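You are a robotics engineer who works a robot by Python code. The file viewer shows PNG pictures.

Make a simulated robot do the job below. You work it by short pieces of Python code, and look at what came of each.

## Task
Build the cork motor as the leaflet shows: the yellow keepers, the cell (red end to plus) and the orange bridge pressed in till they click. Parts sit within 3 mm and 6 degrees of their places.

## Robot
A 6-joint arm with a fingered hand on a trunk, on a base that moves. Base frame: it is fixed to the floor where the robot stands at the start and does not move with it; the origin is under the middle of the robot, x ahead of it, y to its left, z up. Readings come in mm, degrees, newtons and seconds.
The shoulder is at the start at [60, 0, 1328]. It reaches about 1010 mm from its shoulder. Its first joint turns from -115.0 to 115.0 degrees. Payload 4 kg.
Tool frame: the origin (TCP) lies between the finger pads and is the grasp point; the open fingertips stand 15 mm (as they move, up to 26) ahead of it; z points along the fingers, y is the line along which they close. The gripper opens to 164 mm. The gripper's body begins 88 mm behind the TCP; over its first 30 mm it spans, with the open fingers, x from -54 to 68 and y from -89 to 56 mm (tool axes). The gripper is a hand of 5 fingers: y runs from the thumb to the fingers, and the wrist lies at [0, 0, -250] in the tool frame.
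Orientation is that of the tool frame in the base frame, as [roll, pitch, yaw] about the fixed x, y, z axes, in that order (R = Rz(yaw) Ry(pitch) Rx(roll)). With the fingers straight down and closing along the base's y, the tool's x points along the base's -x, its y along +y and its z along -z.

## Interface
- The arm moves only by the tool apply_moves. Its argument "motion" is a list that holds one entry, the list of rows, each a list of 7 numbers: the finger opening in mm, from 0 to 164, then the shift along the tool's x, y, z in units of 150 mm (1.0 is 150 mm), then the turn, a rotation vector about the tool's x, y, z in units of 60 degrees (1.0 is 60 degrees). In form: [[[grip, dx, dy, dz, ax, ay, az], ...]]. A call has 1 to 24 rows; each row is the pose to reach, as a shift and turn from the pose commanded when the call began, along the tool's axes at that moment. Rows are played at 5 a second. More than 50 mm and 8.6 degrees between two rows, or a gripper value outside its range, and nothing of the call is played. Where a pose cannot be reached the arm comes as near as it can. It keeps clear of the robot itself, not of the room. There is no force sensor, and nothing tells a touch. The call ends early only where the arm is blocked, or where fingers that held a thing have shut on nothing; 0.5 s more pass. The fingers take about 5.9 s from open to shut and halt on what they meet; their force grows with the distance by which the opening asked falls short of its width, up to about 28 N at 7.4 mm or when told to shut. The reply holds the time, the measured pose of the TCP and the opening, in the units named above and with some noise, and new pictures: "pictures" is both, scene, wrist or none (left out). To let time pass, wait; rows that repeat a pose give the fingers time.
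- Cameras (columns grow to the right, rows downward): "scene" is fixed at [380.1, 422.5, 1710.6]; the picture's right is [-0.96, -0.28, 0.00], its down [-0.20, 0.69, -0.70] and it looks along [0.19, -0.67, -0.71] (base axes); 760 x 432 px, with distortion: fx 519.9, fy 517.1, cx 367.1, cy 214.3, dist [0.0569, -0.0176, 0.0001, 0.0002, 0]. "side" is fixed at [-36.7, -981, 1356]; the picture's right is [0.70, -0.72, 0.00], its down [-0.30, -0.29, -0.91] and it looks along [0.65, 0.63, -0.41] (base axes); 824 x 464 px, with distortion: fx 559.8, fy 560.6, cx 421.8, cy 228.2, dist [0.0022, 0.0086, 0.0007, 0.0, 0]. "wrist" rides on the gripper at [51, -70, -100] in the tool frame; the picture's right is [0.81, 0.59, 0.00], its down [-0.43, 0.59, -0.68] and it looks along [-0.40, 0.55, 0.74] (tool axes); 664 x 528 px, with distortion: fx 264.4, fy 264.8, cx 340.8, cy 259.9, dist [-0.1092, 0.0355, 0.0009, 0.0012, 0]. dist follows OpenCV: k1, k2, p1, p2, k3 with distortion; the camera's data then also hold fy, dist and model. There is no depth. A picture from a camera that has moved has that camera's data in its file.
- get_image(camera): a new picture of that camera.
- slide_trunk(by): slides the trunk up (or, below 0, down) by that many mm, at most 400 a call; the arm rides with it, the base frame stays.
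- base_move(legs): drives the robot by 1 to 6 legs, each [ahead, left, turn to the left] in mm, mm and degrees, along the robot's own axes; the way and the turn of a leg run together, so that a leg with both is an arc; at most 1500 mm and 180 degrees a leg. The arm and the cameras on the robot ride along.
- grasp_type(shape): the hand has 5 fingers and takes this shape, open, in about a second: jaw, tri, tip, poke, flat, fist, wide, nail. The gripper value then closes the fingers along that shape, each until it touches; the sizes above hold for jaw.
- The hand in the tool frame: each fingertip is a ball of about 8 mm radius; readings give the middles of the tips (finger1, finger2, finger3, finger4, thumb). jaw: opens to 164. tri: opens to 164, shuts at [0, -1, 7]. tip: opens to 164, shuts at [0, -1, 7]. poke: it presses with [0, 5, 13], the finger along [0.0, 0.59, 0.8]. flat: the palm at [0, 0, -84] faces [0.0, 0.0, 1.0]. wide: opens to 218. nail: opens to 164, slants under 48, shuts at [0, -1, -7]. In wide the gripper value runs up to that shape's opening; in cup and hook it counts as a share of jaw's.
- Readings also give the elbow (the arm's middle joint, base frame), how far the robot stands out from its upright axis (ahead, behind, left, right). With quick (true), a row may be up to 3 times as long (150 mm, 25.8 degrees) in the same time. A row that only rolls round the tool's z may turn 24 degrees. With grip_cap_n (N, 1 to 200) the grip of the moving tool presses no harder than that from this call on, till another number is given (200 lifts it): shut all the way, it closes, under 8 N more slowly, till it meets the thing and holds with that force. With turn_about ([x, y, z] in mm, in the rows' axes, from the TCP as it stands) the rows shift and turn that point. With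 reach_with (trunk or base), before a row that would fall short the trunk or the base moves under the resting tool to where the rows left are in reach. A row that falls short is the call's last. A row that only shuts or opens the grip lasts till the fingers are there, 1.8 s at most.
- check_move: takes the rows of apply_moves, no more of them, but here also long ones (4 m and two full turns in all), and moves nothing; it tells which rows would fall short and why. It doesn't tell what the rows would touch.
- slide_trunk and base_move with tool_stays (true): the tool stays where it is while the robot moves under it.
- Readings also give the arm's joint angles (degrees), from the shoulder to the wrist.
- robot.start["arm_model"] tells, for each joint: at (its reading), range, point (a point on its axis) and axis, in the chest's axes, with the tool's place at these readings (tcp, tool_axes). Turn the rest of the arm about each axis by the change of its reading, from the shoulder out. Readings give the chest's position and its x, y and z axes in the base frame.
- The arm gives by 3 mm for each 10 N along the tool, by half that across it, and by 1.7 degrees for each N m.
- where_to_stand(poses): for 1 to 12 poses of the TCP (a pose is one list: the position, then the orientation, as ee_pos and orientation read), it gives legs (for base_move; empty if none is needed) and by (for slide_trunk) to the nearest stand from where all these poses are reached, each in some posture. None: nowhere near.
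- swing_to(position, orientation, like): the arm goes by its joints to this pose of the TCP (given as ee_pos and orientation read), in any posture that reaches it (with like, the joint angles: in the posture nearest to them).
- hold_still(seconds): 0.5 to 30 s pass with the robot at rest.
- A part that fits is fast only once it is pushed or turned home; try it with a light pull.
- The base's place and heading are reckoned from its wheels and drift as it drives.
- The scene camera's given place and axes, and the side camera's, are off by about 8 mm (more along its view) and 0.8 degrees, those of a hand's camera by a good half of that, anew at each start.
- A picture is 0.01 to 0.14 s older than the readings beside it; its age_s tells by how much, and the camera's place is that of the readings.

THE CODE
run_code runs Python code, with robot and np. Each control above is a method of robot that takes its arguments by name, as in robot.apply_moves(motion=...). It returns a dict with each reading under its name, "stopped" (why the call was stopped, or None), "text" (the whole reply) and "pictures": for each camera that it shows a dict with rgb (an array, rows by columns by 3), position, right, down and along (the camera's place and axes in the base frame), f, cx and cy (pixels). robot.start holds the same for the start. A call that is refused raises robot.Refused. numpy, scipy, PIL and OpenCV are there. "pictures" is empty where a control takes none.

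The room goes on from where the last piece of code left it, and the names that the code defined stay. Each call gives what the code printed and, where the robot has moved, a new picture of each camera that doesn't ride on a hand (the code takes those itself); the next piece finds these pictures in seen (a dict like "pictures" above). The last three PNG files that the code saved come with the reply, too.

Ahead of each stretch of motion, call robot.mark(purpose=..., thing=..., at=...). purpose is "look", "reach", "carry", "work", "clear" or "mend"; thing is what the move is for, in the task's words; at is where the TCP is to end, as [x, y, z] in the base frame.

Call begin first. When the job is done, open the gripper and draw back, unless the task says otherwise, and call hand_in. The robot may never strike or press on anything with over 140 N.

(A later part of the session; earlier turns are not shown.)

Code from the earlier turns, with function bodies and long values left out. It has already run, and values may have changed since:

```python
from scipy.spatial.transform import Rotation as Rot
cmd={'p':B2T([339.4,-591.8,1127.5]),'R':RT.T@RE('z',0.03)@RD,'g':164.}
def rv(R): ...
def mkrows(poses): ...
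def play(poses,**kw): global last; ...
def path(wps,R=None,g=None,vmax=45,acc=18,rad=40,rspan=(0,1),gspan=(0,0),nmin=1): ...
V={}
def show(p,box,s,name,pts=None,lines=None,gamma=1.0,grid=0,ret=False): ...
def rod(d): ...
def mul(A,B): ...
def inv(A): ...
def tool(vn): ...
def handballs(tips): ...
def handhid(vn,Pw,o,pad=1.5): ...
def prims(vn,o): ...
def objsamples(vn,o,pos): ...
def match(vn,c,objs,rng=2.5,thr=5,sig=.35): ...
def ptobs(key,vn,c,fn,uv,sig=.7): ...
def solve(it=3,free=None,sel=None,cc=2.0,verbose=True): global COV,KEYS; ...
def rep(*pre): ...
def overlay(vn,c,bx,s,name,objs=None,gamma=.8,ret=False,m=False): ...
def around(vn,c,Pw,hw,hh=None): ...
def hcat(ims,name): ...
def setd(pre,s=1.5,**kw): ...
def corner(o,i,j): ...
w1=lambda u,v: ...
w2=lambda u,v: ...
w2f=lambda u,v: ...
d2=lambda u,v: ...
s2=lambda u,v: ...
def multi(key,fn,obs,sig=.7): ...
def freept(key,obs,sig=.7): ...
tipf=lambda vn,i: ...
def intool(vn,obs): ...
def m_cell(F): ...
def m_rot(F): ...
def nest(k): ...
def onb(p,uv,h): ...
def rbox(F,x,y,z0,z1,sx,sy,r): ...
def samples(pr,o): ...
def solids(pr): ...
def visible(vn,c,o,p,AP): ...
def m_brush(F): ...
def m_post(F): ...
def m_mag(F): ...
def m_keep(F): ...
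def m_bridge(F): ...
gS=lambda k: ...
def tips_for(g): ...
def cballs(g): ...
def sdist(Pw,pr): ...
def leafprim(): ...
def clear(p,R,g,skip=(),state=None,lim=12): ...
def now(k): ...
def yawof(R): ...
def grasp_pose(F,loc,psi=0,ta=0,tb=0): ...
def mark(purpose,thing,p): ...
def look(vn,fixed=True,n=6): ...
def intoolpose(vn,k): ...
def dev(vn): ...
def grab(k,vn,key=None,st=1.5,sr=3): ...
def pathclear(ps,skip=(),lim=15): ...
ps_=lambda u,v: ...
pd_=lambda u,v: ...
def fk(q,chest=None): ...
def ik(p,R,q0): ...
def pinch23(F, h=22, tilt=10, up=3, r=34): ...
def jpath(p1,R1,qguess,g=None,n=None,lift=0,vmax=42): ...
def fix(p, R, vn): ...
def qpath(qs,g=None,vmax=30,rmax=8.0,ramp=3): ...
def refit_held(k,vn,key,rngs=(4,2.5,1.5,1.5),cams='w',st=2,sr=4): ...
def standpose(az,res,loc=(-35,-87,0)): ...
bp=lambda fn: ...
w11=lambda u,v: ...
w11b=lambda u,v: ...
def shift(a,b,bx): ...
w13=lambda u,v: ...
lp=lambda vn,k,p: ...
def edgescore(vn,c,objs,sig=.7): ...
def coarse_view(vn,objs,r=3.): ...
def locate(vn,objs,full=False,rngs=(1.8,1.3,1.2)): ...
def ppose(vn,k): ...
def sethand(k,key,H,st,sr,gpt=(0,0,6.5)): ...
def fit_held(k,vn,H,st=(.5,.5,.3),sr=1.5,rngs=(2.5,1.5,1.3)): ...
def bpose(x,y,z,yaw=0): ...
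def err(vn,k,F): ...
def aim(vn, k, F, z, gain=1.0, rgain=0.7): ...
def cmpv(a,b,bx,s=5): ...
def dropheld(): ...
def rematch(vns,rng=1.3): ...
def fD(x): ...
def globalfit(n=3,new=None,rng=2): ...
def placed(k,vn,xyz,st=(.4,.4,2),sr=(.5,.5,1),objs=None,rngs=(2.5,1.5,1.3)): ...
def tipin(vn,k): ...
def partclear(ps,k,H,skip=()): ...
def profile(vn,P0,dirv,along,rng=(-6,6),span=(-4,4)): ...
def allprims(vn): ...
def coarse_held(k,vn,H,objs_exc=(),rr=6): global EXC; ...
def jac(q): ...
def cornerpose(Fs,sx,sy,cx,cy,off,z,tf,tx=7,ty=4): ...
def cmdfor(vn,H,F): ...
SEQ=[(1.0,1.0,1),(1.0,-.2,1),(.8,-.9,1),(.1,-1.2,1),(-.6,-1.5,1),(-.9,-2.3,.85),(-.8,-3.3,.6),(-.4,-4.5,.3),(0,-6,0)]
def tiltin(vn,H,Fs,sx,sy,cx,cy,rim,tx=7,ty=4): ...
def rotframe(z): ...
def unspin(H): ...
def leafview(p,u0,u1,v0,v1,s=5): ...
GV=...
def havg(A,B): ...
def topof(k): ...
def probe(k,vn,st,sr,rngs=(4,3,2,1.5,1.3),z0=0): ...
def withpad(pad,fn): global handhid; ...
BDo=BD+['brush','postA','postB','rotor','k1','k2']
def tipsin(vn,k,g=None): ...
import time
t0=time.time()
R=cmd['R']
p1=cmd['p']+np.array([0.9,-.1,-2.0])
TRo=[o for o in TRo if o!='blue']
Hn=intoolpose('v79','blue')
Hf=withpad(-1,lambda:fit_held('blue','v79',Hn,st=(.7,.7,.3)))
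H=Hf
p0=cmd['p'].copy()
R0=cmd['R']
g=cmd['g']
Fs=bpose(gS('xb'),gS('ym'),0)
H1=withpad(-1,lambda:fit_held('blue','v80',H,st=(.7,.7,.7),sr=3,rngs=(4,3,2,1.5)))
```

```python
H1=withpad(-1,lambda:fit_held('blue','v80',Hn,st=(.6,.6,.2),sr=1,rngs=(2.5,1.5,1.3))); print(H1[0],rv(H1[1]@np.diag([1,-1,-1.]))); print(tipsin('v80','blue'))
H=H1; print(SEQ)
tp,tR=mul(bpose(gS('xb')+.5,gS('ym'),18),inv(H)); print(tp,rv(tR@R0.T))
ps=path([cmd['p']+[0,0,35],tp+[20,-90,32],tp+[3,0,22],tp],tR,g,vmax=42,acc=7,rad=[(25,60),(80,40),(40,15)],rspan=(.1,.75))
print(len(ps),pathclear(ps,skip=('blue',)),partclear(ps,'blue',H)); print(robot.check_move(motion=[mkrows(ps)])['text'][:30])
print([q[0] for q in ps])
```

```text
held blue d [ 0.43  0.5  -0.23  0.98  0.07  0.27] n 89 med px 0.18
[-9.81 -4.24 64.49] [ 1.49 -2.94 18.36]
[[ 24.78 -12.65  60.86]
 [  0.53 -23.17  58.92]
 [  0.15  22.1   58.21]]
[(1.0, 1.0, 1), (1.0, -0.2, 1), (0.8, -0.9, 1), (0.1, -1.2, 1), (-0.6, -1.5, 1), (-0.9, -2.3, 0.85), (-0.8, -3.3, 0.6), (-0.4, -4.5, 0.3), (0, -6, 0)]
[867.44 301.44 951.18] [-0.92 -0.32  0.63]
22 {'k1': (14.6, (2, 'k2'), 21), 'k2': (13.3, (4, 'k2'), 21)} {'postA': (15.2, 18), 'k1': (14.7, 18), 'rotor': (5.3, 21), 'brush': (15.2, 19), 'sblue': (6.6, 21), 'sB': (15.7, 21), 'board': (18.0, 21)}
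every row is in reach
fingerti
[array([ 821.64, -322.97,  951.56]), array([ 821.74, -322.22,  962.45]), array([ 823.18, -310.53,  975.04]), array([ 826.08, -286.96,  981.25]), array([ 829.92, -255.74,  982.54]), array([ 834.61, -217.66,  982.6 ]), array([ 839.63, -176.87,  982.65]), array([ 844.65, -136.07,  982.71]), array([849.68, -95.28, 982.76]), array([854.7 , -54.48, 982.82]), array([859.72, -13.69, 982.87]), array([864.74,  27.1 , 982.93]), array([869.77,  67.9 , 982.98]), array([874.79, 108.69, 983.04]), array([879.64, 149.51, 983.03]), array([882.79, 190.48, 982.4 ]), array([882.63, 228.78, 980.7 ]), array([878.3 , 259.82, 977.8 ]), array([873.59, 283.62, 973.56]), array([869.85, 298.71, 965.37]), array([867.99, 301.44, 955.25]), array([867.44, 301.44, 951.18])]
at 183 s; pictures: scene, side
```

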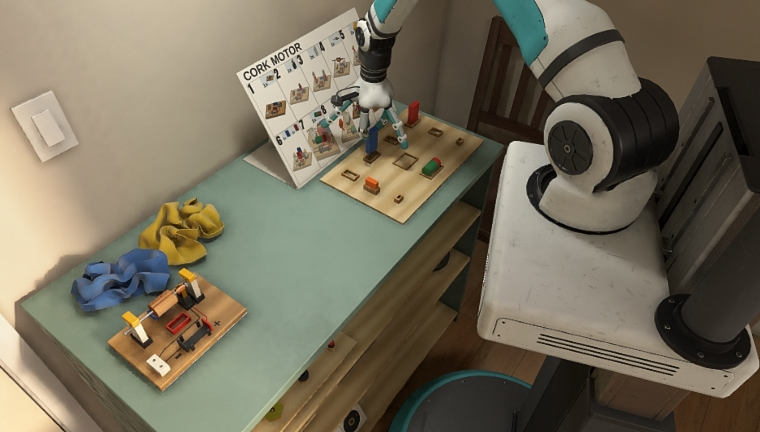

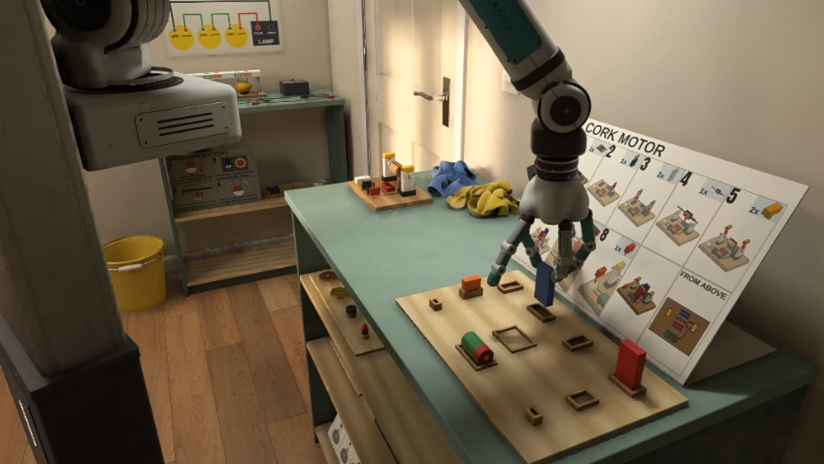

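```python
rim=gS('mh')+.5
tp,tR=mul(cornerpose(Fs,14,34,1,1,1.0,rim+6,1,3.5,6),inv(H)); print(tp)
ps=path([cmd['p']+[0,0,35],tp+[18,-90,32],tp+[3,0,22],tp],tR,g,vmax=42,acc=7,rad=[(25,60),(80,40),(40,15)],rspan=(.4,.85))
pc=pathclear(ps,skip=('blue',)); qc=partclear(ps,'blue',H); print(len(ps),pc,qc)
if min(v[0] for v in list(pc.values())+list(qc.values()))>4:
    mark('carry','blue magnet',mul(Fs,inv(H))[0])
    play(ps)
    look('v81',False); locate('v81',BDo)
    H2=withpad(-1,lambda:fit_held('blue','v81',H,st=(.5,.5,.25),sr=1.5,rngs=(3,2,1.5))); print(H2[0],rv(H2[1]@np.diag([1,-1,-1.])))
    print(err('v81','blue',cornerpose(Fs,14,34,1,1,1.0,rim+6,1,3.5,6)))
    hcat([withpad(-1,lambda:overlay('v81','w',(270,130,380,290),5,None,gamma=.6,m=True,ret=True)),cmpv('v80','v81',(270,130,380,290),5)],'o.png')
```

```text
[872.79 304.41 951.64]
22 {'k2': (12.8, (4, 'k2'), 21)} {'postA': (13.3, 18), 'k1': (14.4, 18), 'rotor': (6.6, 21), 'brush': (15.3, 19), 'sblue': (6.7, 21), 'sB': (16.8, 21), 'board': (18.0, 21)}
t 188.1 stopped None cmd [872.79 304.41 951.64] meas-cmd [-0.49  0.13  0.96] [ 0.19 -0.17  0.04] open 34.6
  tips [[12.5, 17.6, 5.3], [-15.0, 19.8, 5.7], [0.0, -23.2, 6.0]] q [-12.1, 74.4, 0.0, 47.6, -2.4, 62.3, 105.4] chestz 1327.5
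v81 coarse [-0.33 -1.04 -0.59] n 407 med px 0.27 t [-0.26 -0.42  0.1  -0.04 -0.17  0.07] dev [-0.93  0.61  1.34  0.12 -0.31  0.01]
held blue d [-0.36  0.12 -0.6  -0.35  2.46  1.29] n 94 med px 0.33
[-7.57 -3.96 64.28] [ 1.57 -0.43 19.63]
[ 1.48  1.11  1.57  0.64 -2.78 -1.22]
at 188 s; pictures: scene, side, o.png
```

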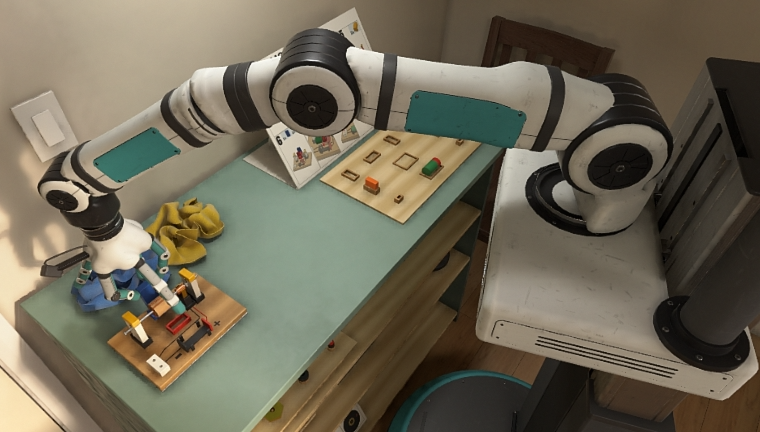

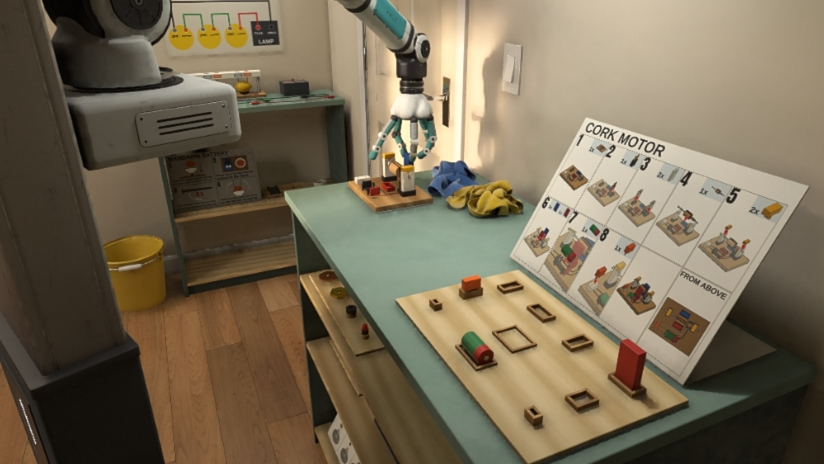

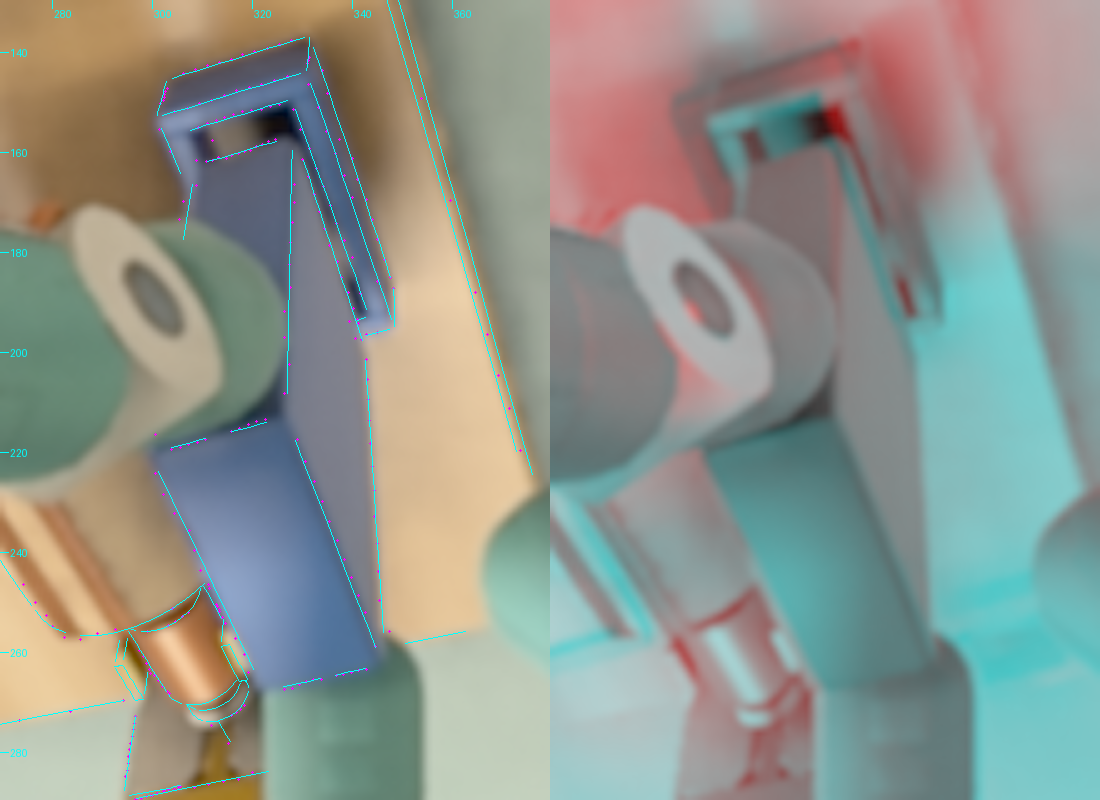

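```python
look('v82',False,n=10); locate('v82',BDo)
H2=withpad(-1,lambda:fit_held('blue','v82',havg(H,H2),st=(.5,.5,.25),sr=(1,3,1),rngs=(2,1.5,1.2))); print(H2[0],rv(H2[1]@np.diag([1,-1,-1.])))
print(err('v82','blue',Fs))
hcat([withpad(-1,lambda:overlay('v82','w',(295,135,355,215),10,None,gamma=.6,m=True,ret=True)),show(V['v82']['w'],(295,135,355,215),10,None,gamma=.6,ret=True)],'o.png')
cmpv('v81','v82',(270,130,380,290),5).save('o2.png')
```

```text
v82 coarse [-0.33 -1.04 -0.59] n 404 med px 0.26 t [-0.27 -0.43  0.1  -0.04 -0.18  0.06] dev [-0.95  0.59  1.34  0.13 -0.32 -0.  ]
held blue d [-0.14 -0.03 -0.48 -0.22  1.25  0.79] n 95 med px 0.33
[-7.51 -4.01 64.1 ] [ 1.53 -0.39 19.78]
[ 0.77  0.33 21.18 -2.96  3.14 -1.32]
at 188 s; pictures: o.png, o2.png
```

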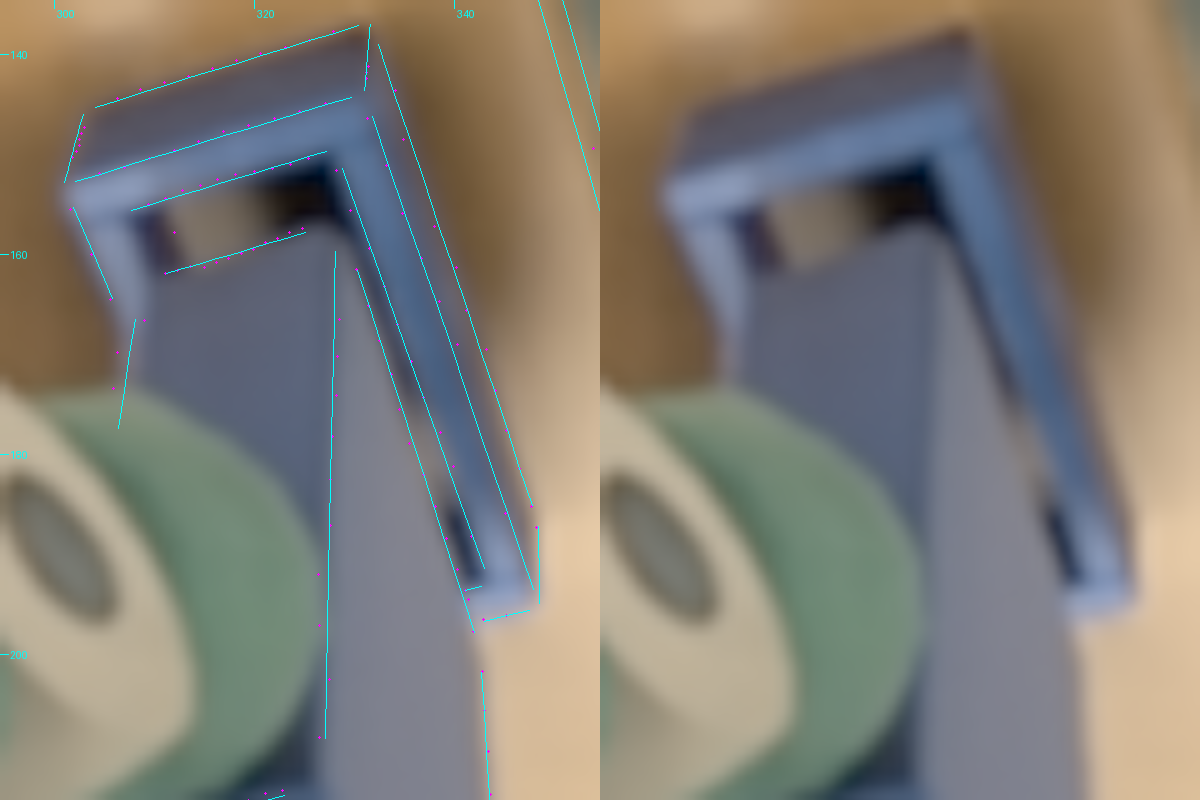

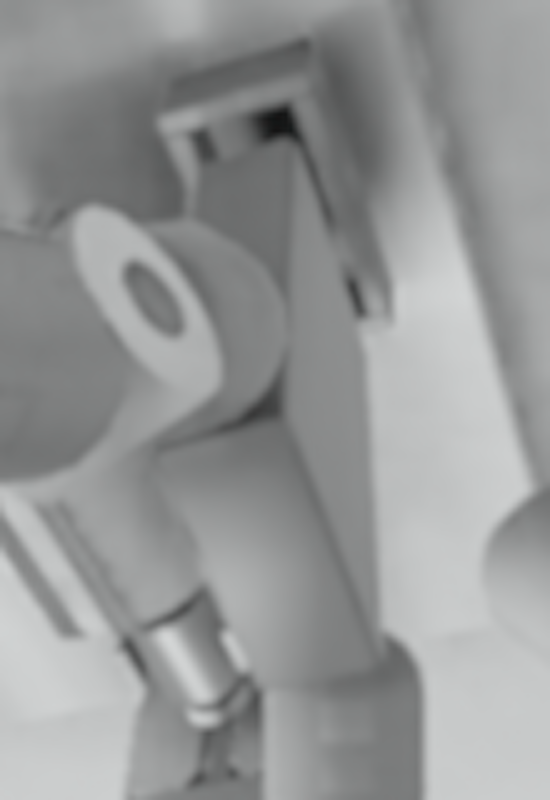

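```python
H=(H2[0]+[0,0,.2],Rot.from_matrix([H2[1],H2[1],rod([0,0,-1.2])@H2[1]]).mean().as_matrix())
Fc=cornerpose(Fs,14,34,1,1,.7,rim+1.2,1,3.5,3)
pa,Ra=cmdfor('v82',H,Fc)
play([((cmd['p']+pa)/2,Ra,g),(pa,Ra,g)])
look('v83',False,n=8); locate('v83',BDo)
H2=withpad(-1,lambda:fit_held('blue','v83',H,st=(.4,.4,.15),sr=(.7,2,.7),rngs=(2,1.5,1.2))); print(H2[0],rv(H2[1]@np.diag([1,-1,-1.])))
def corners(vn,k,F,sx,sy):
    P=mul(inv(F),ppose(vn,k)); return np.array([P[0]+P[1]@[a*sx/2,b*sy/2,0]-[a*sx/2,b*sy/2,0] for a,b in((1,1),(-1,1),(1,-1),(-1,-1))])
print(err('v83','blue',Fs)); print(corners('v83','blue',Fs,14,34))
hcat([withpad(-1,lambda:overlay('v83','w',(295,135,355,215),10,None,gamma=.6,m=True,ret=True)),show(V['v83']['w'],(295,135,355,215),10,None,gamma=.6,ret=True)],'o.png')
cmpv('v82','v83',(270,130,380,290),5).save('o2.png')
```

```text
t 189.0 stopped None cmd [871.18 304.22 945.15] meas-cmd [-1.9  -1.33 -0.55] [-0.07  0.11 -0.05] open 34.6
  tips [[12.5, 17.6, 5.3], [-13.7, 18.8, 5.4], [0.0, -23.2, 6.0]] q [-12.3, 75.5, 0.0, 46.6, -3.1, 62.7, 105.0] chestz 1327.5
v83 coarse [ 0.97  0.13 -0.46] n 410 med px 0.27 t [ 1.17  0.76  0.08 -0.04 -0.07  0.14] dev [-0.15  0.14  0.25 -0.11  0.11 -0.01]
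held blue d [-0.07  0.15 -0.1  -0.21  1.04 -0.72] n 88 med px 0.23
[-6.58 -3.55 64.34] [ 1.49  0.66 18.64]
[ 0.69 -1.5  13.44 -3.58  2.41  0.78]
[[ 0.43 -1.45 12.09]
 [ 0.44 -1.62 12.68]
 [ 0.94 -1.38 14.2 ]
 [ 0.95 -1.55 14.79]]
at 189 s; pictures: scene, side, o.png, o2.png
```

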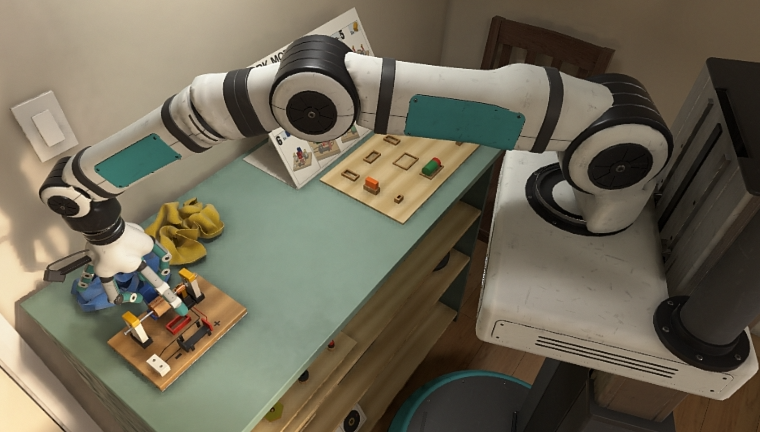

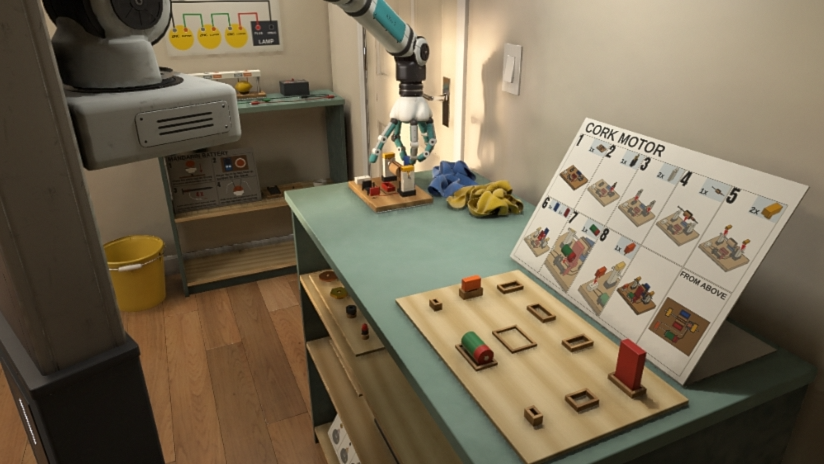

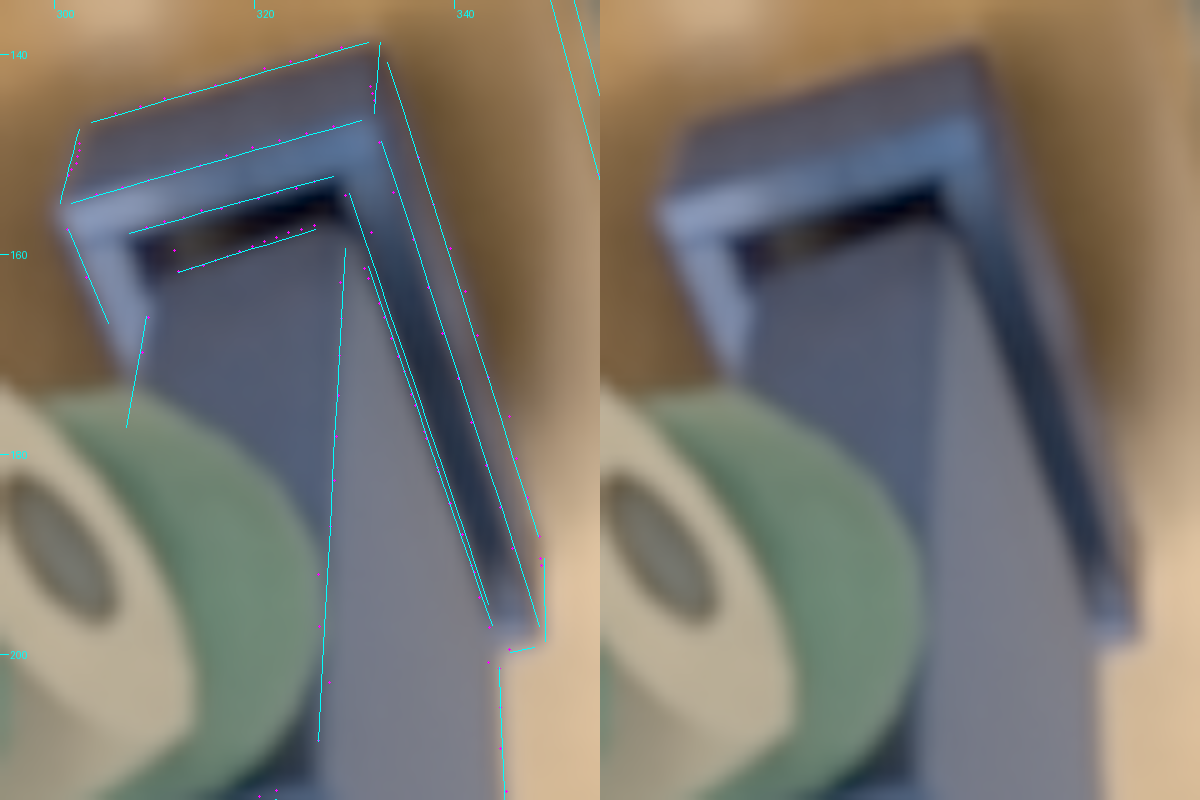

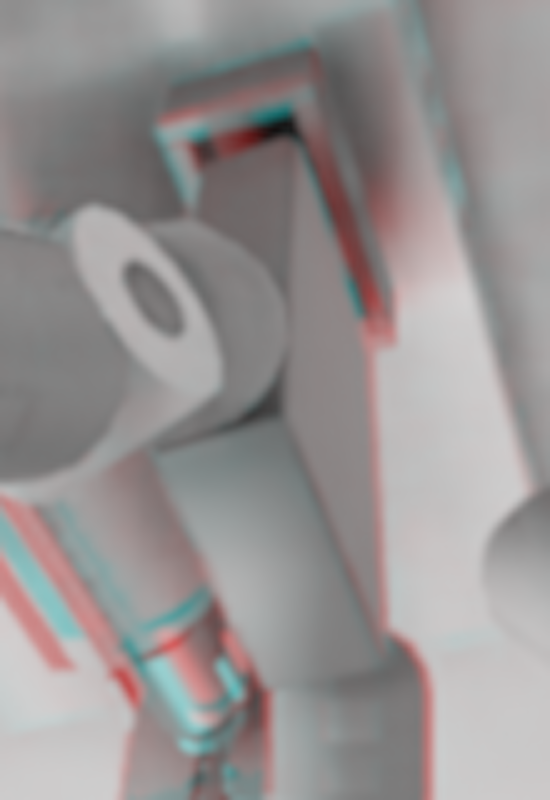

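```python
H=(H2[0],rod([0,0,.4])@H2[1])
def footpose(F,x,y,z,tx,ty=0,sy=34):
    R=rod([-tx,ty,0]); c=np.array([0,np.sign(tx or 1)*sy/2,0]); return mul(F,(c+[x,y,z]-R@c,R))
seq=[(-.35,-1.0,rim+.7,3.5),(-.35,-1.0,rim-.3,3.5),(-.35,-.6,rim-1.1,3.5),(-.35,.2,rim-1.6,3.5),(-.35,.6,rim-2.4,3),(-.35,.5,rim-3.5,2),(-.3,.2,rim-5,1),(-.3,0,rim-6.5,0)]
ps=[cmdfor('v83',H,footpose(Fs,*s))+(g,) for s in seq]; print([q[0] for q in ps])
play(ps)
look('v84',False,n=8); locate('v84',BDo)
H2=withpad(-1,lambda:fit_held('blue','v84',H,st=(.4,.4,1),sr=(1,2,.7),rngs=(3,2,1.5,1.2))); print(H2[0],rv(H2[1]@np.diag([1,-1,-1.])))
print(err('v84','blue',Fs))
hcat([withpad(-1,lambda:overlay('v84','w',(295,135,355,215),10,None,gamma=.6,m=True,ret=True)),show(V['v84']['w'],(295,135,355,215),10,None,gamma=.6,ret=True)],'o.png')
cmpv('v83','v84',(270,130,380,290),5).save('o2.png')
```

```text
[array([867.49, 304.62, 945.74]), array([867.49, 304.62, 944.74]), array([867.5 , 305.02, 943.94]), array([867.5 , 305.82, 943.44]), array([867.5 , 305.66, 942.53]), array([867.5 , 304.43, 941.19]), array([867.55, 303.  , 939.43]), array([867.55, 301.68, 937.65])]
t 190.9 stopped None cmd [867.55 301.68 937.65] meas-cmd [1.46 0.48 2.55] [-0.13  0.24 -0.08] open 35.5
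  tips [[12.5, 17.6, 5.3], [-13.7, 18.8, 5.4], [0.0, -23.2, 6.0]] q [-11.7, 71.7, 0.0, 54.9, -1.3, 54.3, 104.0] chestz 1327.6
v84 coarse [-0.57  0.17 -0.01] n 387 med px 0.29 t [-0.45  0.78  0.21 -0.02 -0.3   0.25] dev [ 0.21  1.11  2.41 -0.21 -0.08  0.18]
held blue d [ 0.7  -0.57 -0.7  -1.05 -3.98 -1.28] n 65 med px 0.26
[-9.94 -2.88 63.09] [-0.21 -3.12 17.79]
[-2.67 -0.87  8.85 -2.39  3.25  1.38]
at 191 s; pictures: scene, side, o.png, o2.png
```

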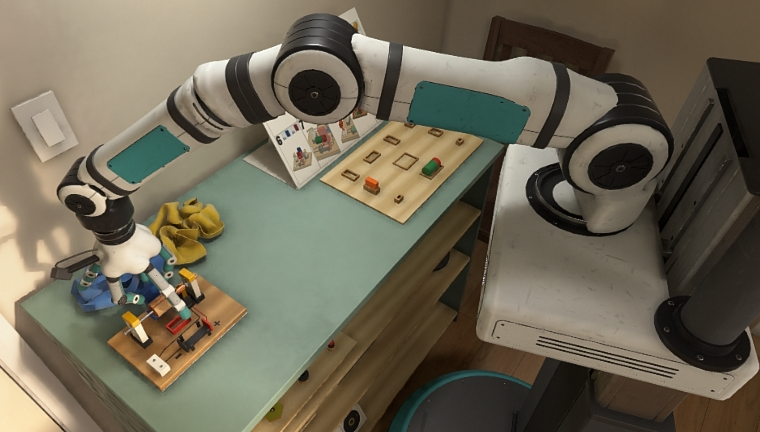

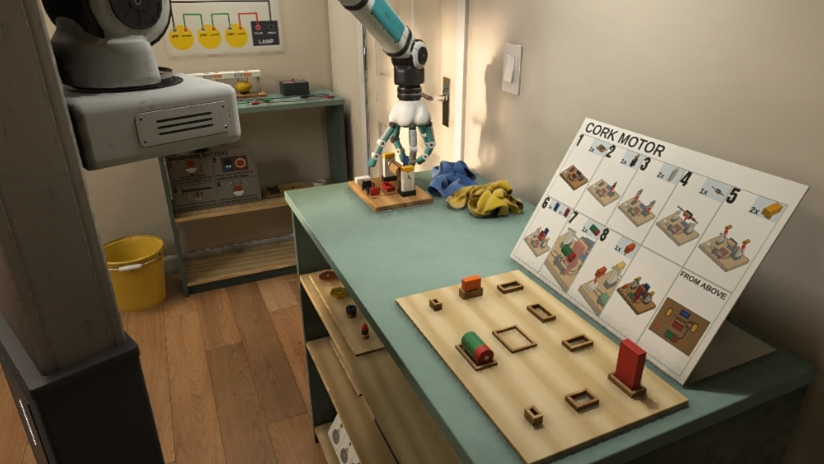

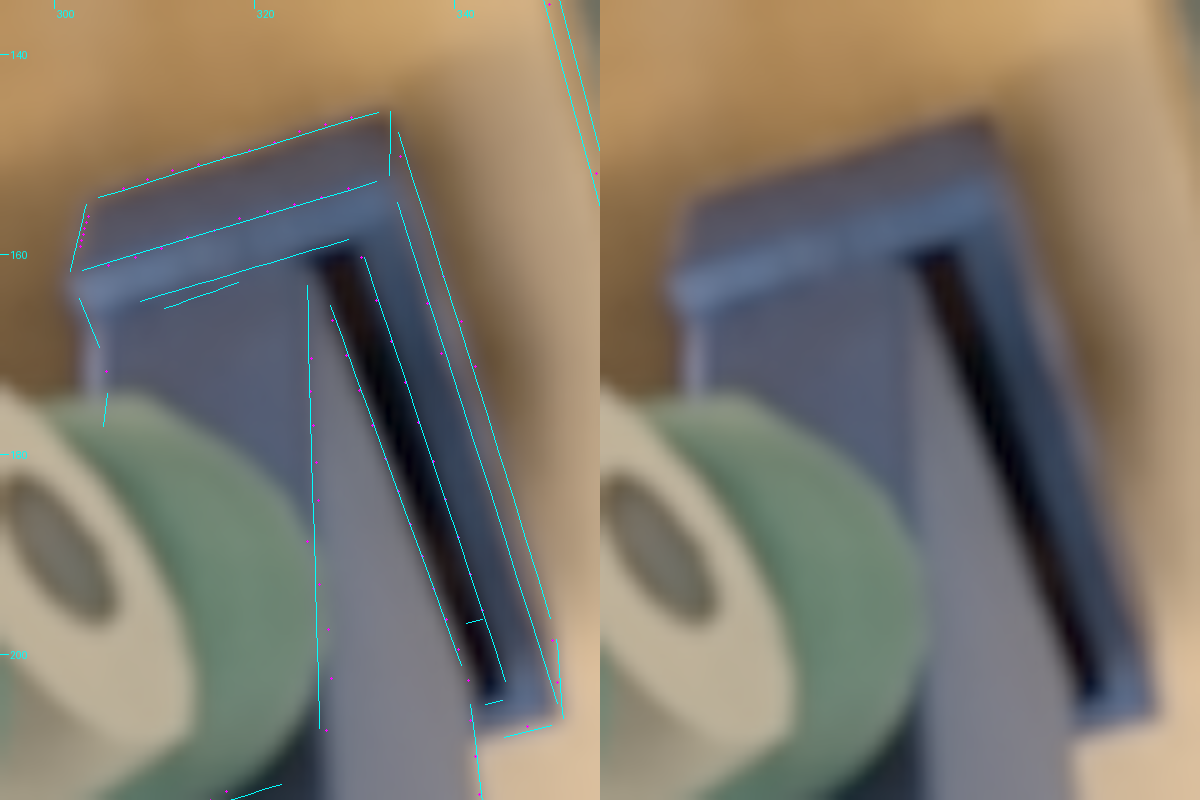

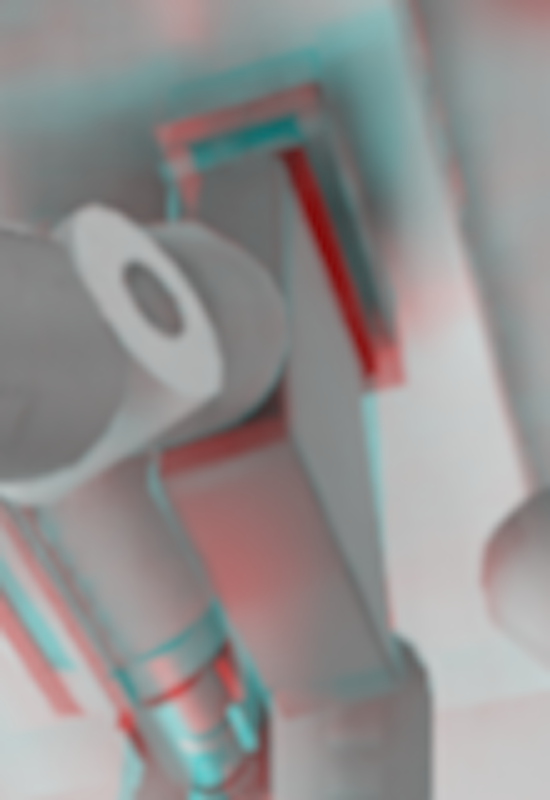

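```python
P0=mul(Fs,(np.array([-2.5,.6,11.7]),rod([0,3,0]))); Hg=mul(inv(tool('v84')),P0)
H2=withpad(-1,lambda:fit_held('blue','v84',Hg,st=(.7,.7,.2),sr=(1,2,1),rngs=(2.5,1.5,1.2))); print(H2[0],rv(H2[1]@np.diag([1,-1,-1.])))
print(err('v84','blue',Fs), tipsin('v84','blue'))
withpad(-1,lambda:overlay('v84','w',(280,135,370,290),7,'o.png',gamma=.6,m=True))
```

```text
held blue d [ 0.64 -0.61 -0.4   0.28  0.1  -0.5 ] n 98 med px 0.53
[-8.64 -4.93 59.79] [ 2.41 -2.44 18.67]
[-2.1   1.58 12.08  0.28  3.01  0.5 ] [[ 24.54 -12.67  56.22]
 [  0.13 -22.21  55.26]
 [ -0.27  21.92  53.12]]
at 191 s; pictures: o.png
```

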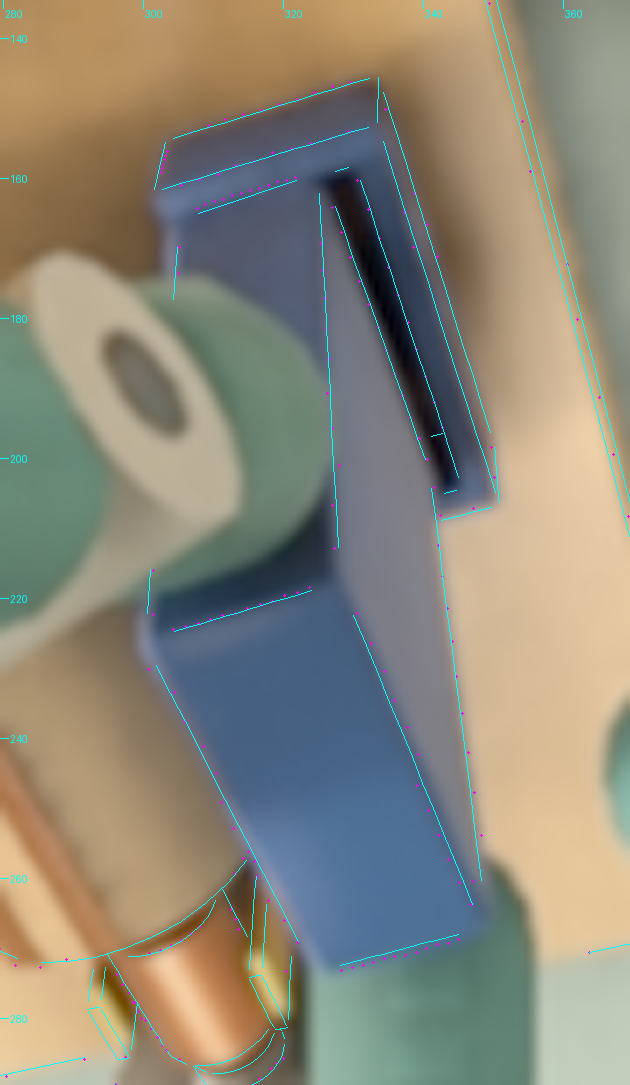

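```python
Hu=(H2[0]+[0,0.3,1.0],H2[1])
pa,Ra=mul(footpose(Fs,-1.8,-1.2,rim+1.8,4.5,3),inv(Hu)); pa=pa-[0,.4,.4]
print(pa-cmd['p'],clear(pa,Ra,34,skip=('blue',)))
mark('mend','blue magnet',pa)
play([(cmd['p']+[0,0,3.5],cmd['R'],g),(pa,Ra,g)])
look('v85',False,n=8); locate('v85',BDo)
H2=withpad(-1,lambda:fit_held('blue','v85',Hu,st=(.4,.4,.8),sr=(1,2,.7),rngs=(3,2,1.5,1.2))); print(H2[0],rv(H2[1]@np.diag([1,-1,-1.])))
print(err('v85','blue',Fs),tipsin('v85','blue')); print(corners('v85','blue',Fs,14,34))
hcat([withpad(-1,lambda:overlay('v85','w',(280,135,370,290),7,None,gamma=.6,m=True,ret=True)),cmpv('v83','v85',(280,135,370,290),7)],'o.png')
```

```text
[0.44 3.3  5.75] [('postB', 11.7, (4, 'k2')), ('k2', 3.5, (4, 'k2')), ('rotor', 9.3, (4, 2))]
t 191.8 stopped None cmd [867.99 304.97 943.39] meas-cmd [ 0.17  0.38 -0.79] [0.01 0.06 0.03] open 35.3
  tips [[12.5, 17.6, 5.3], [-14.9, 20.3, 5.7], [0.0, -23.2, 6.0]] q [-13.4, 73.7, 0.0, 50.5, -6.0, 59.4, 108.1] chestz 1328.4
v85 coarse [-0.65 -1.16 -0.35] n 402 med px 0.29 t [-0.35 -0.47  0.41 -0.02 -0.1   0.12] dev [-0.99 -0.18 -0.3  -0.04  0.01  0.16]
held blue d [ 0.13 -1.04 -0.96 -0.17  0.04  0.84] n 96 med px 0.2
[-8.4  -5.63 59.85] [ 2.26 -2.36 19.51]
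[-2.85 -0.68 15.17 -4.68  2.84 -0.68] [[ 24.86 -13.15  56.23]
 [ -0.03 -24.88  55.03]
 [ -0.47  21.07  53.24]]
[[-2.69 -0.83 13.43]
 [-2.68 -0.64 14.12]
 [-3.03 -0.72 16.22]
 [-3.01 -0.52 16.9 ]]
at 192 s; pictures: scene, side, o.png
```

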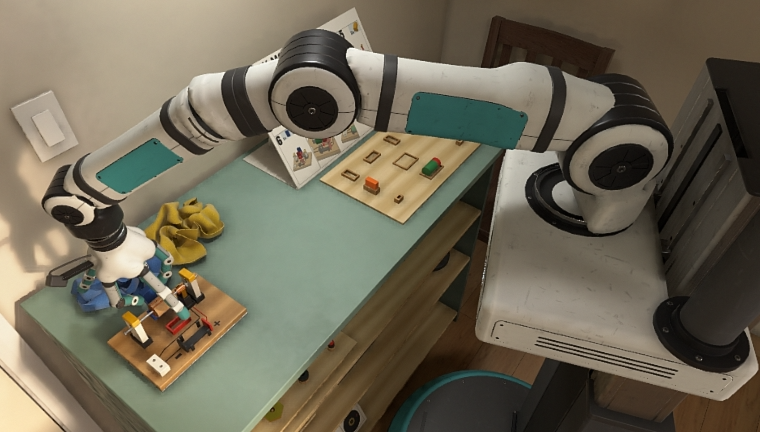

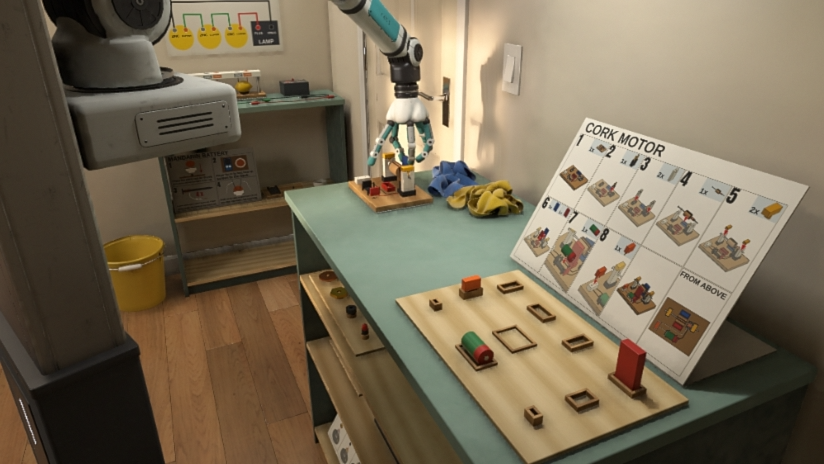

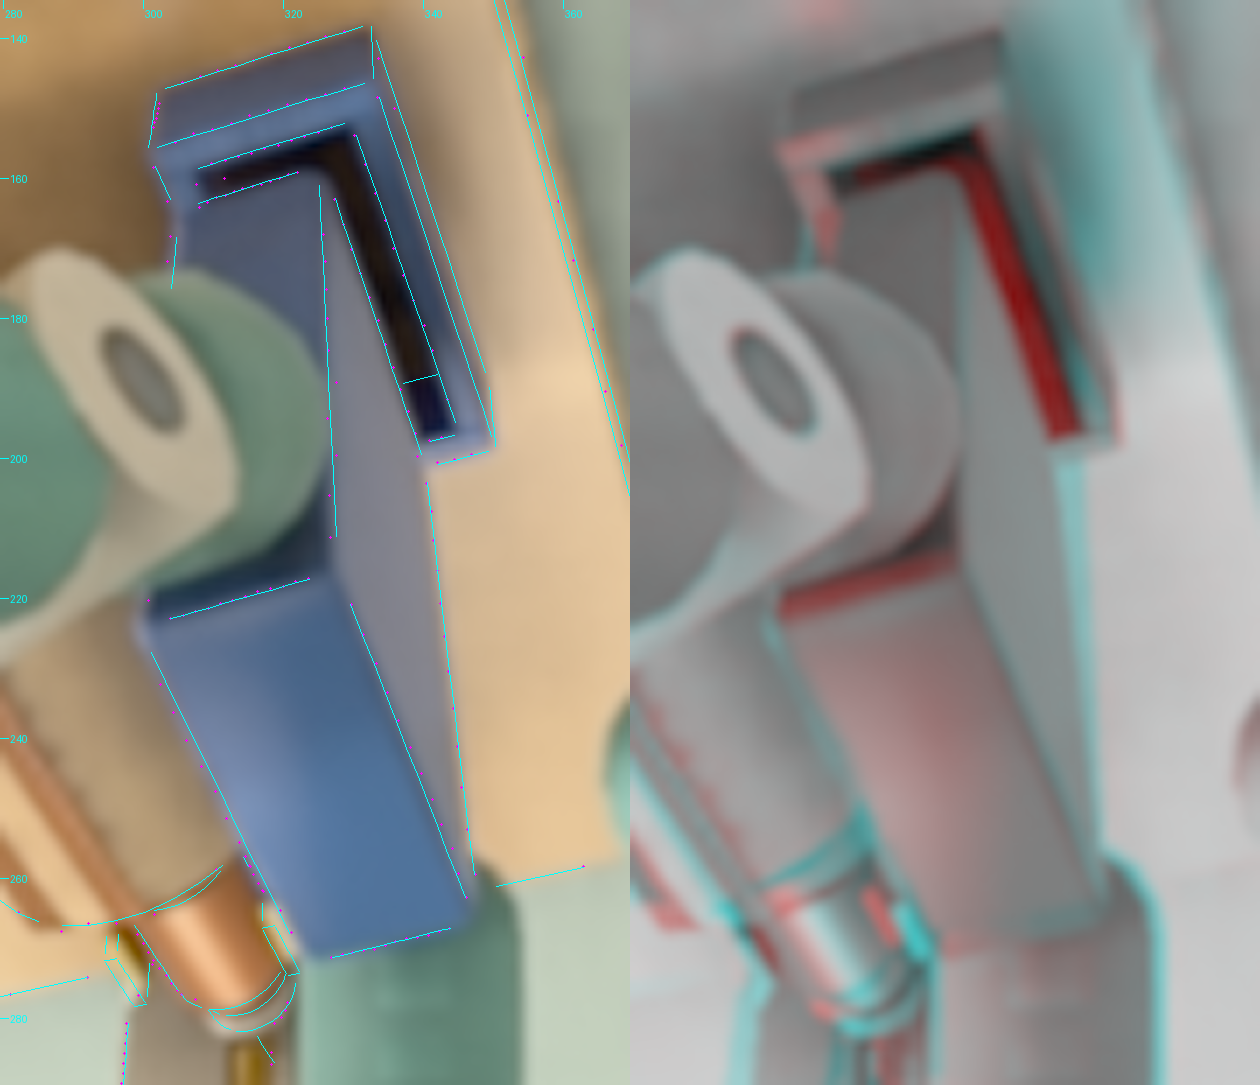

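```python
H=H2; pb=cmd['p'].copy(); Rb=cmd['R']
D=[(0.5,-.4,-1.5),(1.2,-.4,-2.7),(4,-.3,-2.9),(7.5,.2,-2.9),(10,.9,-3.0),(10,1.5,-3.4),(9,1.7,-4.4),(8,1.7,-5.3)]
ps=[(pb+d,Rb,g) for d in np.array(D)]; print(pathclear(ps,skip=('blue',)))
play(ps)
look('v86',False,n=8); locate('v86',BDo)
Pg=ppose('v86','blue'); c=Pg[0]+Pg[1]@[0,0,54.3]; dR=rod([0,4.8,0]); Hg=mul(inv(tool('v86')),(c+dR@(Pg[0]-c),dR@Pg[1]))
H2=withpad(-1,lambda:fit_held('blue','v86',Hg,st=(.4,.4,.6),sr=(1,3,1),rngs=(4,3,2,1.5,1.2))); print(H2[0],rv(H2[1]@np.diag([1,-1,-1.])))
print(err('v86','blue',Fs),tipsin('v86','blue')); print(corners('v86','blue',Fs,14,34))
hcat([withpad(-1,lambda:overlay('v86','w',(280,135,370,290),7,None,gamma=.6,m=True,ret=True)),show(V['v86']['w'],(280,135,370,290),7,None,gamma=.6,ret=True)],'o.png')
```

```text
{'postB': (11.0, (4, 'k2'), 1), 'k1': (14.5, (2, 'k2'), 1), 'k2': (4.8, (4, 'k2'), 0), 'rotor': (9.1, (4, 2), 0)}
t 193.6 stopped None cmd [875.99 306.67 938.09] meas-cmd [1.08 0.25 0.81] [0.01 0.06 0.23] open 34.6
  tips [[12.5, 17.6, 5.3], [-14.7, 19.2, 7.0], [0.0, -23.2, 6.0]] q [-13.2, 76.5, 0.0, 45.8, -5.9, 61.3, 107.7] chestz 1328.4
v86 coarse [-0.64 -0.01  0.2 ] n 388 med px 0.29 t [-0.59  0.12  0.38  0.06 -0.1  -0.  ] dev [0.14 0.65 0.58 0.01 0.04 0.13]
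held blue d [ 0.16 -0.55 -0.31  0.87 -0.94  0.63] n 66 med px 0.18
[-13.31  -8.54  58.82] [ 3.75 -8.16 19.64]
[ 0.63  3.21 11.63 -4.11  8.8  -1.2 ] [[ 24.65 -13.68  58.47]
 [  0.08 -24.48  53.45]
 [ -0.37  20.39  52.59]]
[[ 0.81  2.98  9.33]
 [ 0.98  3.35 11.46]
 [ 0.29  3.07 11.81]
 [ 0.46  3.44 13.94]]
at 194 s; pictures: scene, side, o.png
```

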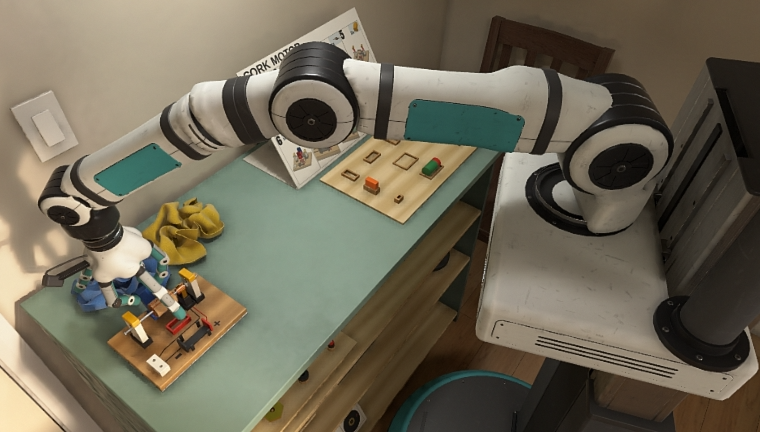

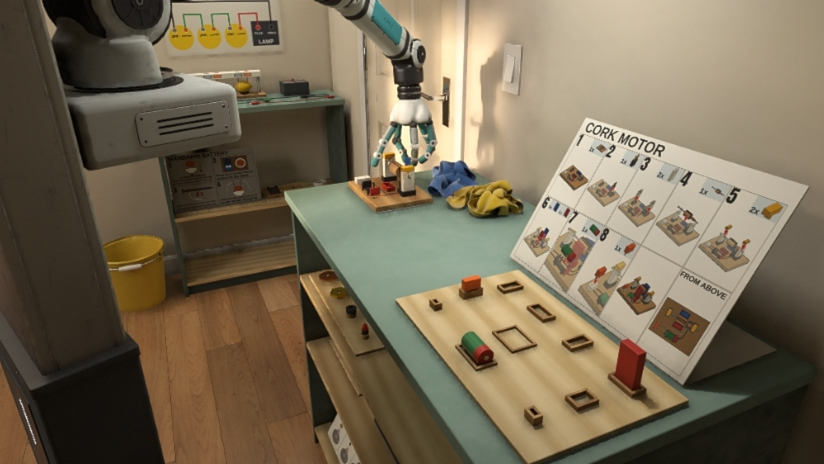

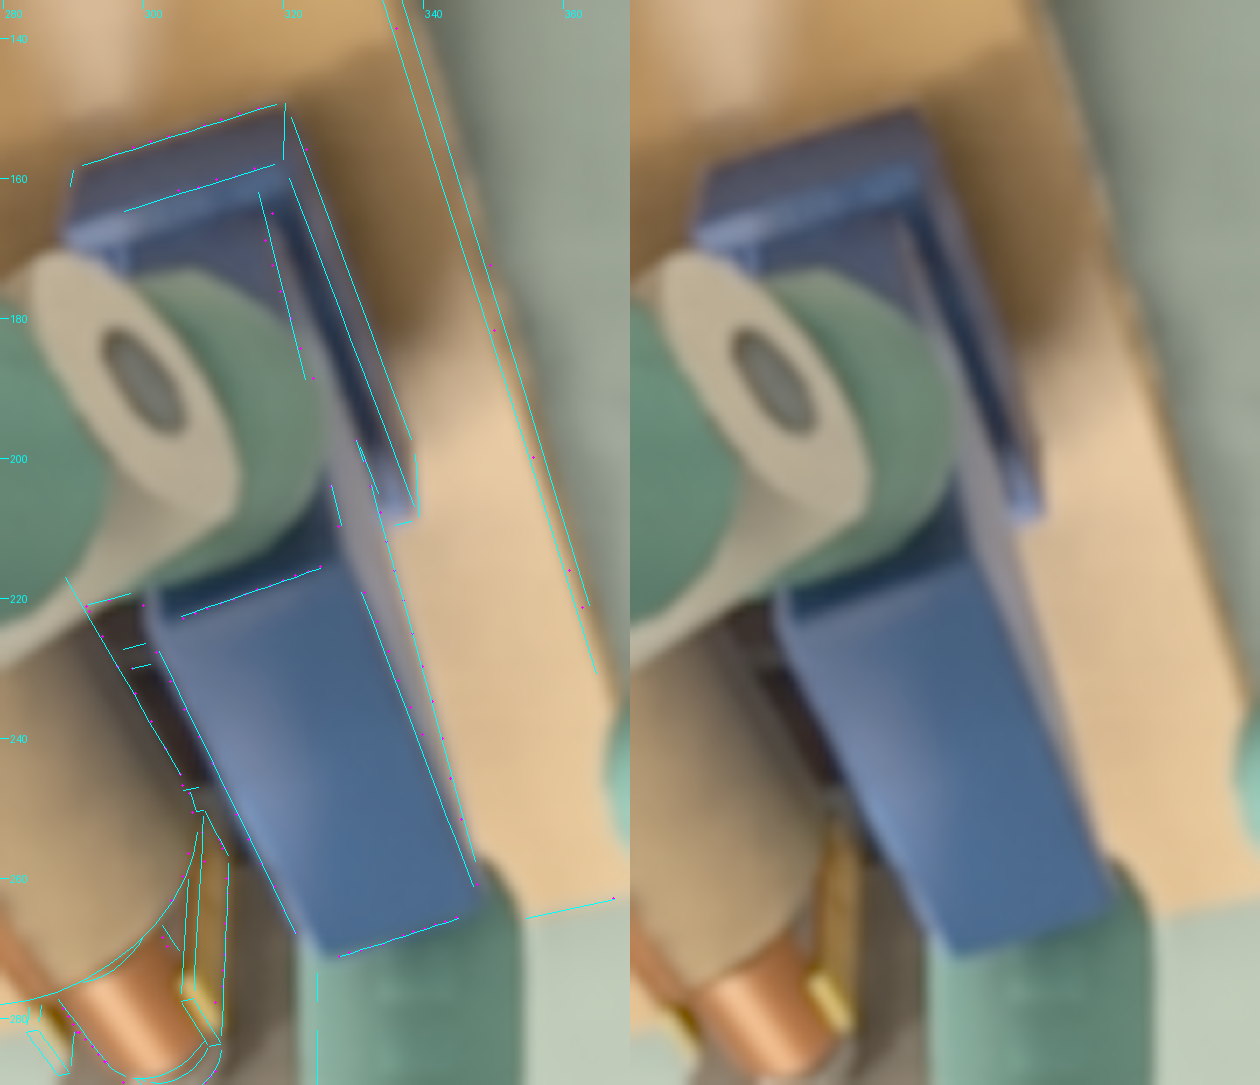

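```python
def swung(H,ang,h=54.3):
    c=np.array([0,0,h]); R=rod([0,ang,0]); return mul(H,(c-R@c,R))
Hp=swung(H,-2.84)
def pendpose(vn,Hp,F,x,y,z,tx):   # x: pinch offset, magnet free to swing
    p,R=cmdfor(vn,Hp,footpose(F,x,y,z,tx)); return p,R,cmd['g']
ps=[pendpose('v85',Hp,Fs,*s) for s in[(5.5,.6,7,4),(3.2,.4,6,2.8),(1.2,.2,4.8,1.5),(-.2,0,3.4,.4),(-.5,-.2,2,0),(-.5,-.2,.8,0)]]
print([q[0]-cmd['p'] for q in ps],pathclear(ps,skip=('blue',)))
mark('carry','blue magnet',ps[-1][0])
play(ps)
look('v87',False,n=8); locate('v87',BDo); print(err('v87','blue',Fs))
H2=withpad(-1,lambda:fit_held('blue','v87',Hp,st=(.4,.4,.6),sr=(.5,2,1),rngs=(3,2,1.5,1.2))); print(H2[0],rv(H2[1]@np.diag([1,-1,-1.])))
print(err('v87','blue',Fs),tipsin('v87','blue'))
hcat([withpad(-1,lambda:overlay('v87','w',(280,135,370,290),7,None,gamma=.6,m=True,ret=True)),cmpv('v85','v87',(280,135,370,290),7)],'o.png')
```

```text
[array([-2.33, -1.01, -1.55]), array([-4.64, -2.47, -2.85]), array([-6.64, -4.04, -4.41]), array([-8.04, -5.38, -6.14]), array([-8.33, -6.  , -7.66]), array([-8.33, -6.  , -8.86])] {'postB': (9.5, (4, 'k2'), 1), 'k2': (4.2, (4, 1), 5), 'rotor': (3.9, (4, 2), 5), 'k1': (5.3, (2, 1), 5), 'postA': (9.6, (2, 'k2'), 5), 'brush': (10.6, (2, 'k2'), 5)}
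t 195.1 stopped None cmd [867.66 300.68 929.23] meas-cmd [0.36 0.15 1.07] [-0.03  0.08 -0.15] open 34.6
  tips [[12.5, 17.6, 5.3], [-13.7, 20.0, 5.7], [0.0, -23.2, 6.0]] q [-11.8, 72.5, 0.0, 54.8, -1.7, 53.4, 104.0] chestz 1328.5
v87 coarse [-0.38 -0.31 -1.28] n 397 med px 0.3 t [-0.22  0.21 -0.72 -0.02 -0.1   0.11] dev [-0.25  0.4   0.58 -0.04  0.02 -0.02]
[-8.06  1.55  2.76  0.49  8.8  -0.43]
held blue d [ 0.39 -0.14 -0.18  0.16  0.15 -0.82] n 70 med px 0.21
[-5.41 -4.94 59.73] [ 1.96  0.56 18.75]
[ 0.59  0.75  1.84  0.2  -0.04  0.64] [[ 24.42 -13.66  54.85]
 [  0.38 -24.36  54.92]
 [ -0.53  20.92  53.03]]
at 195 s; pictures: scene, side, o.png
```

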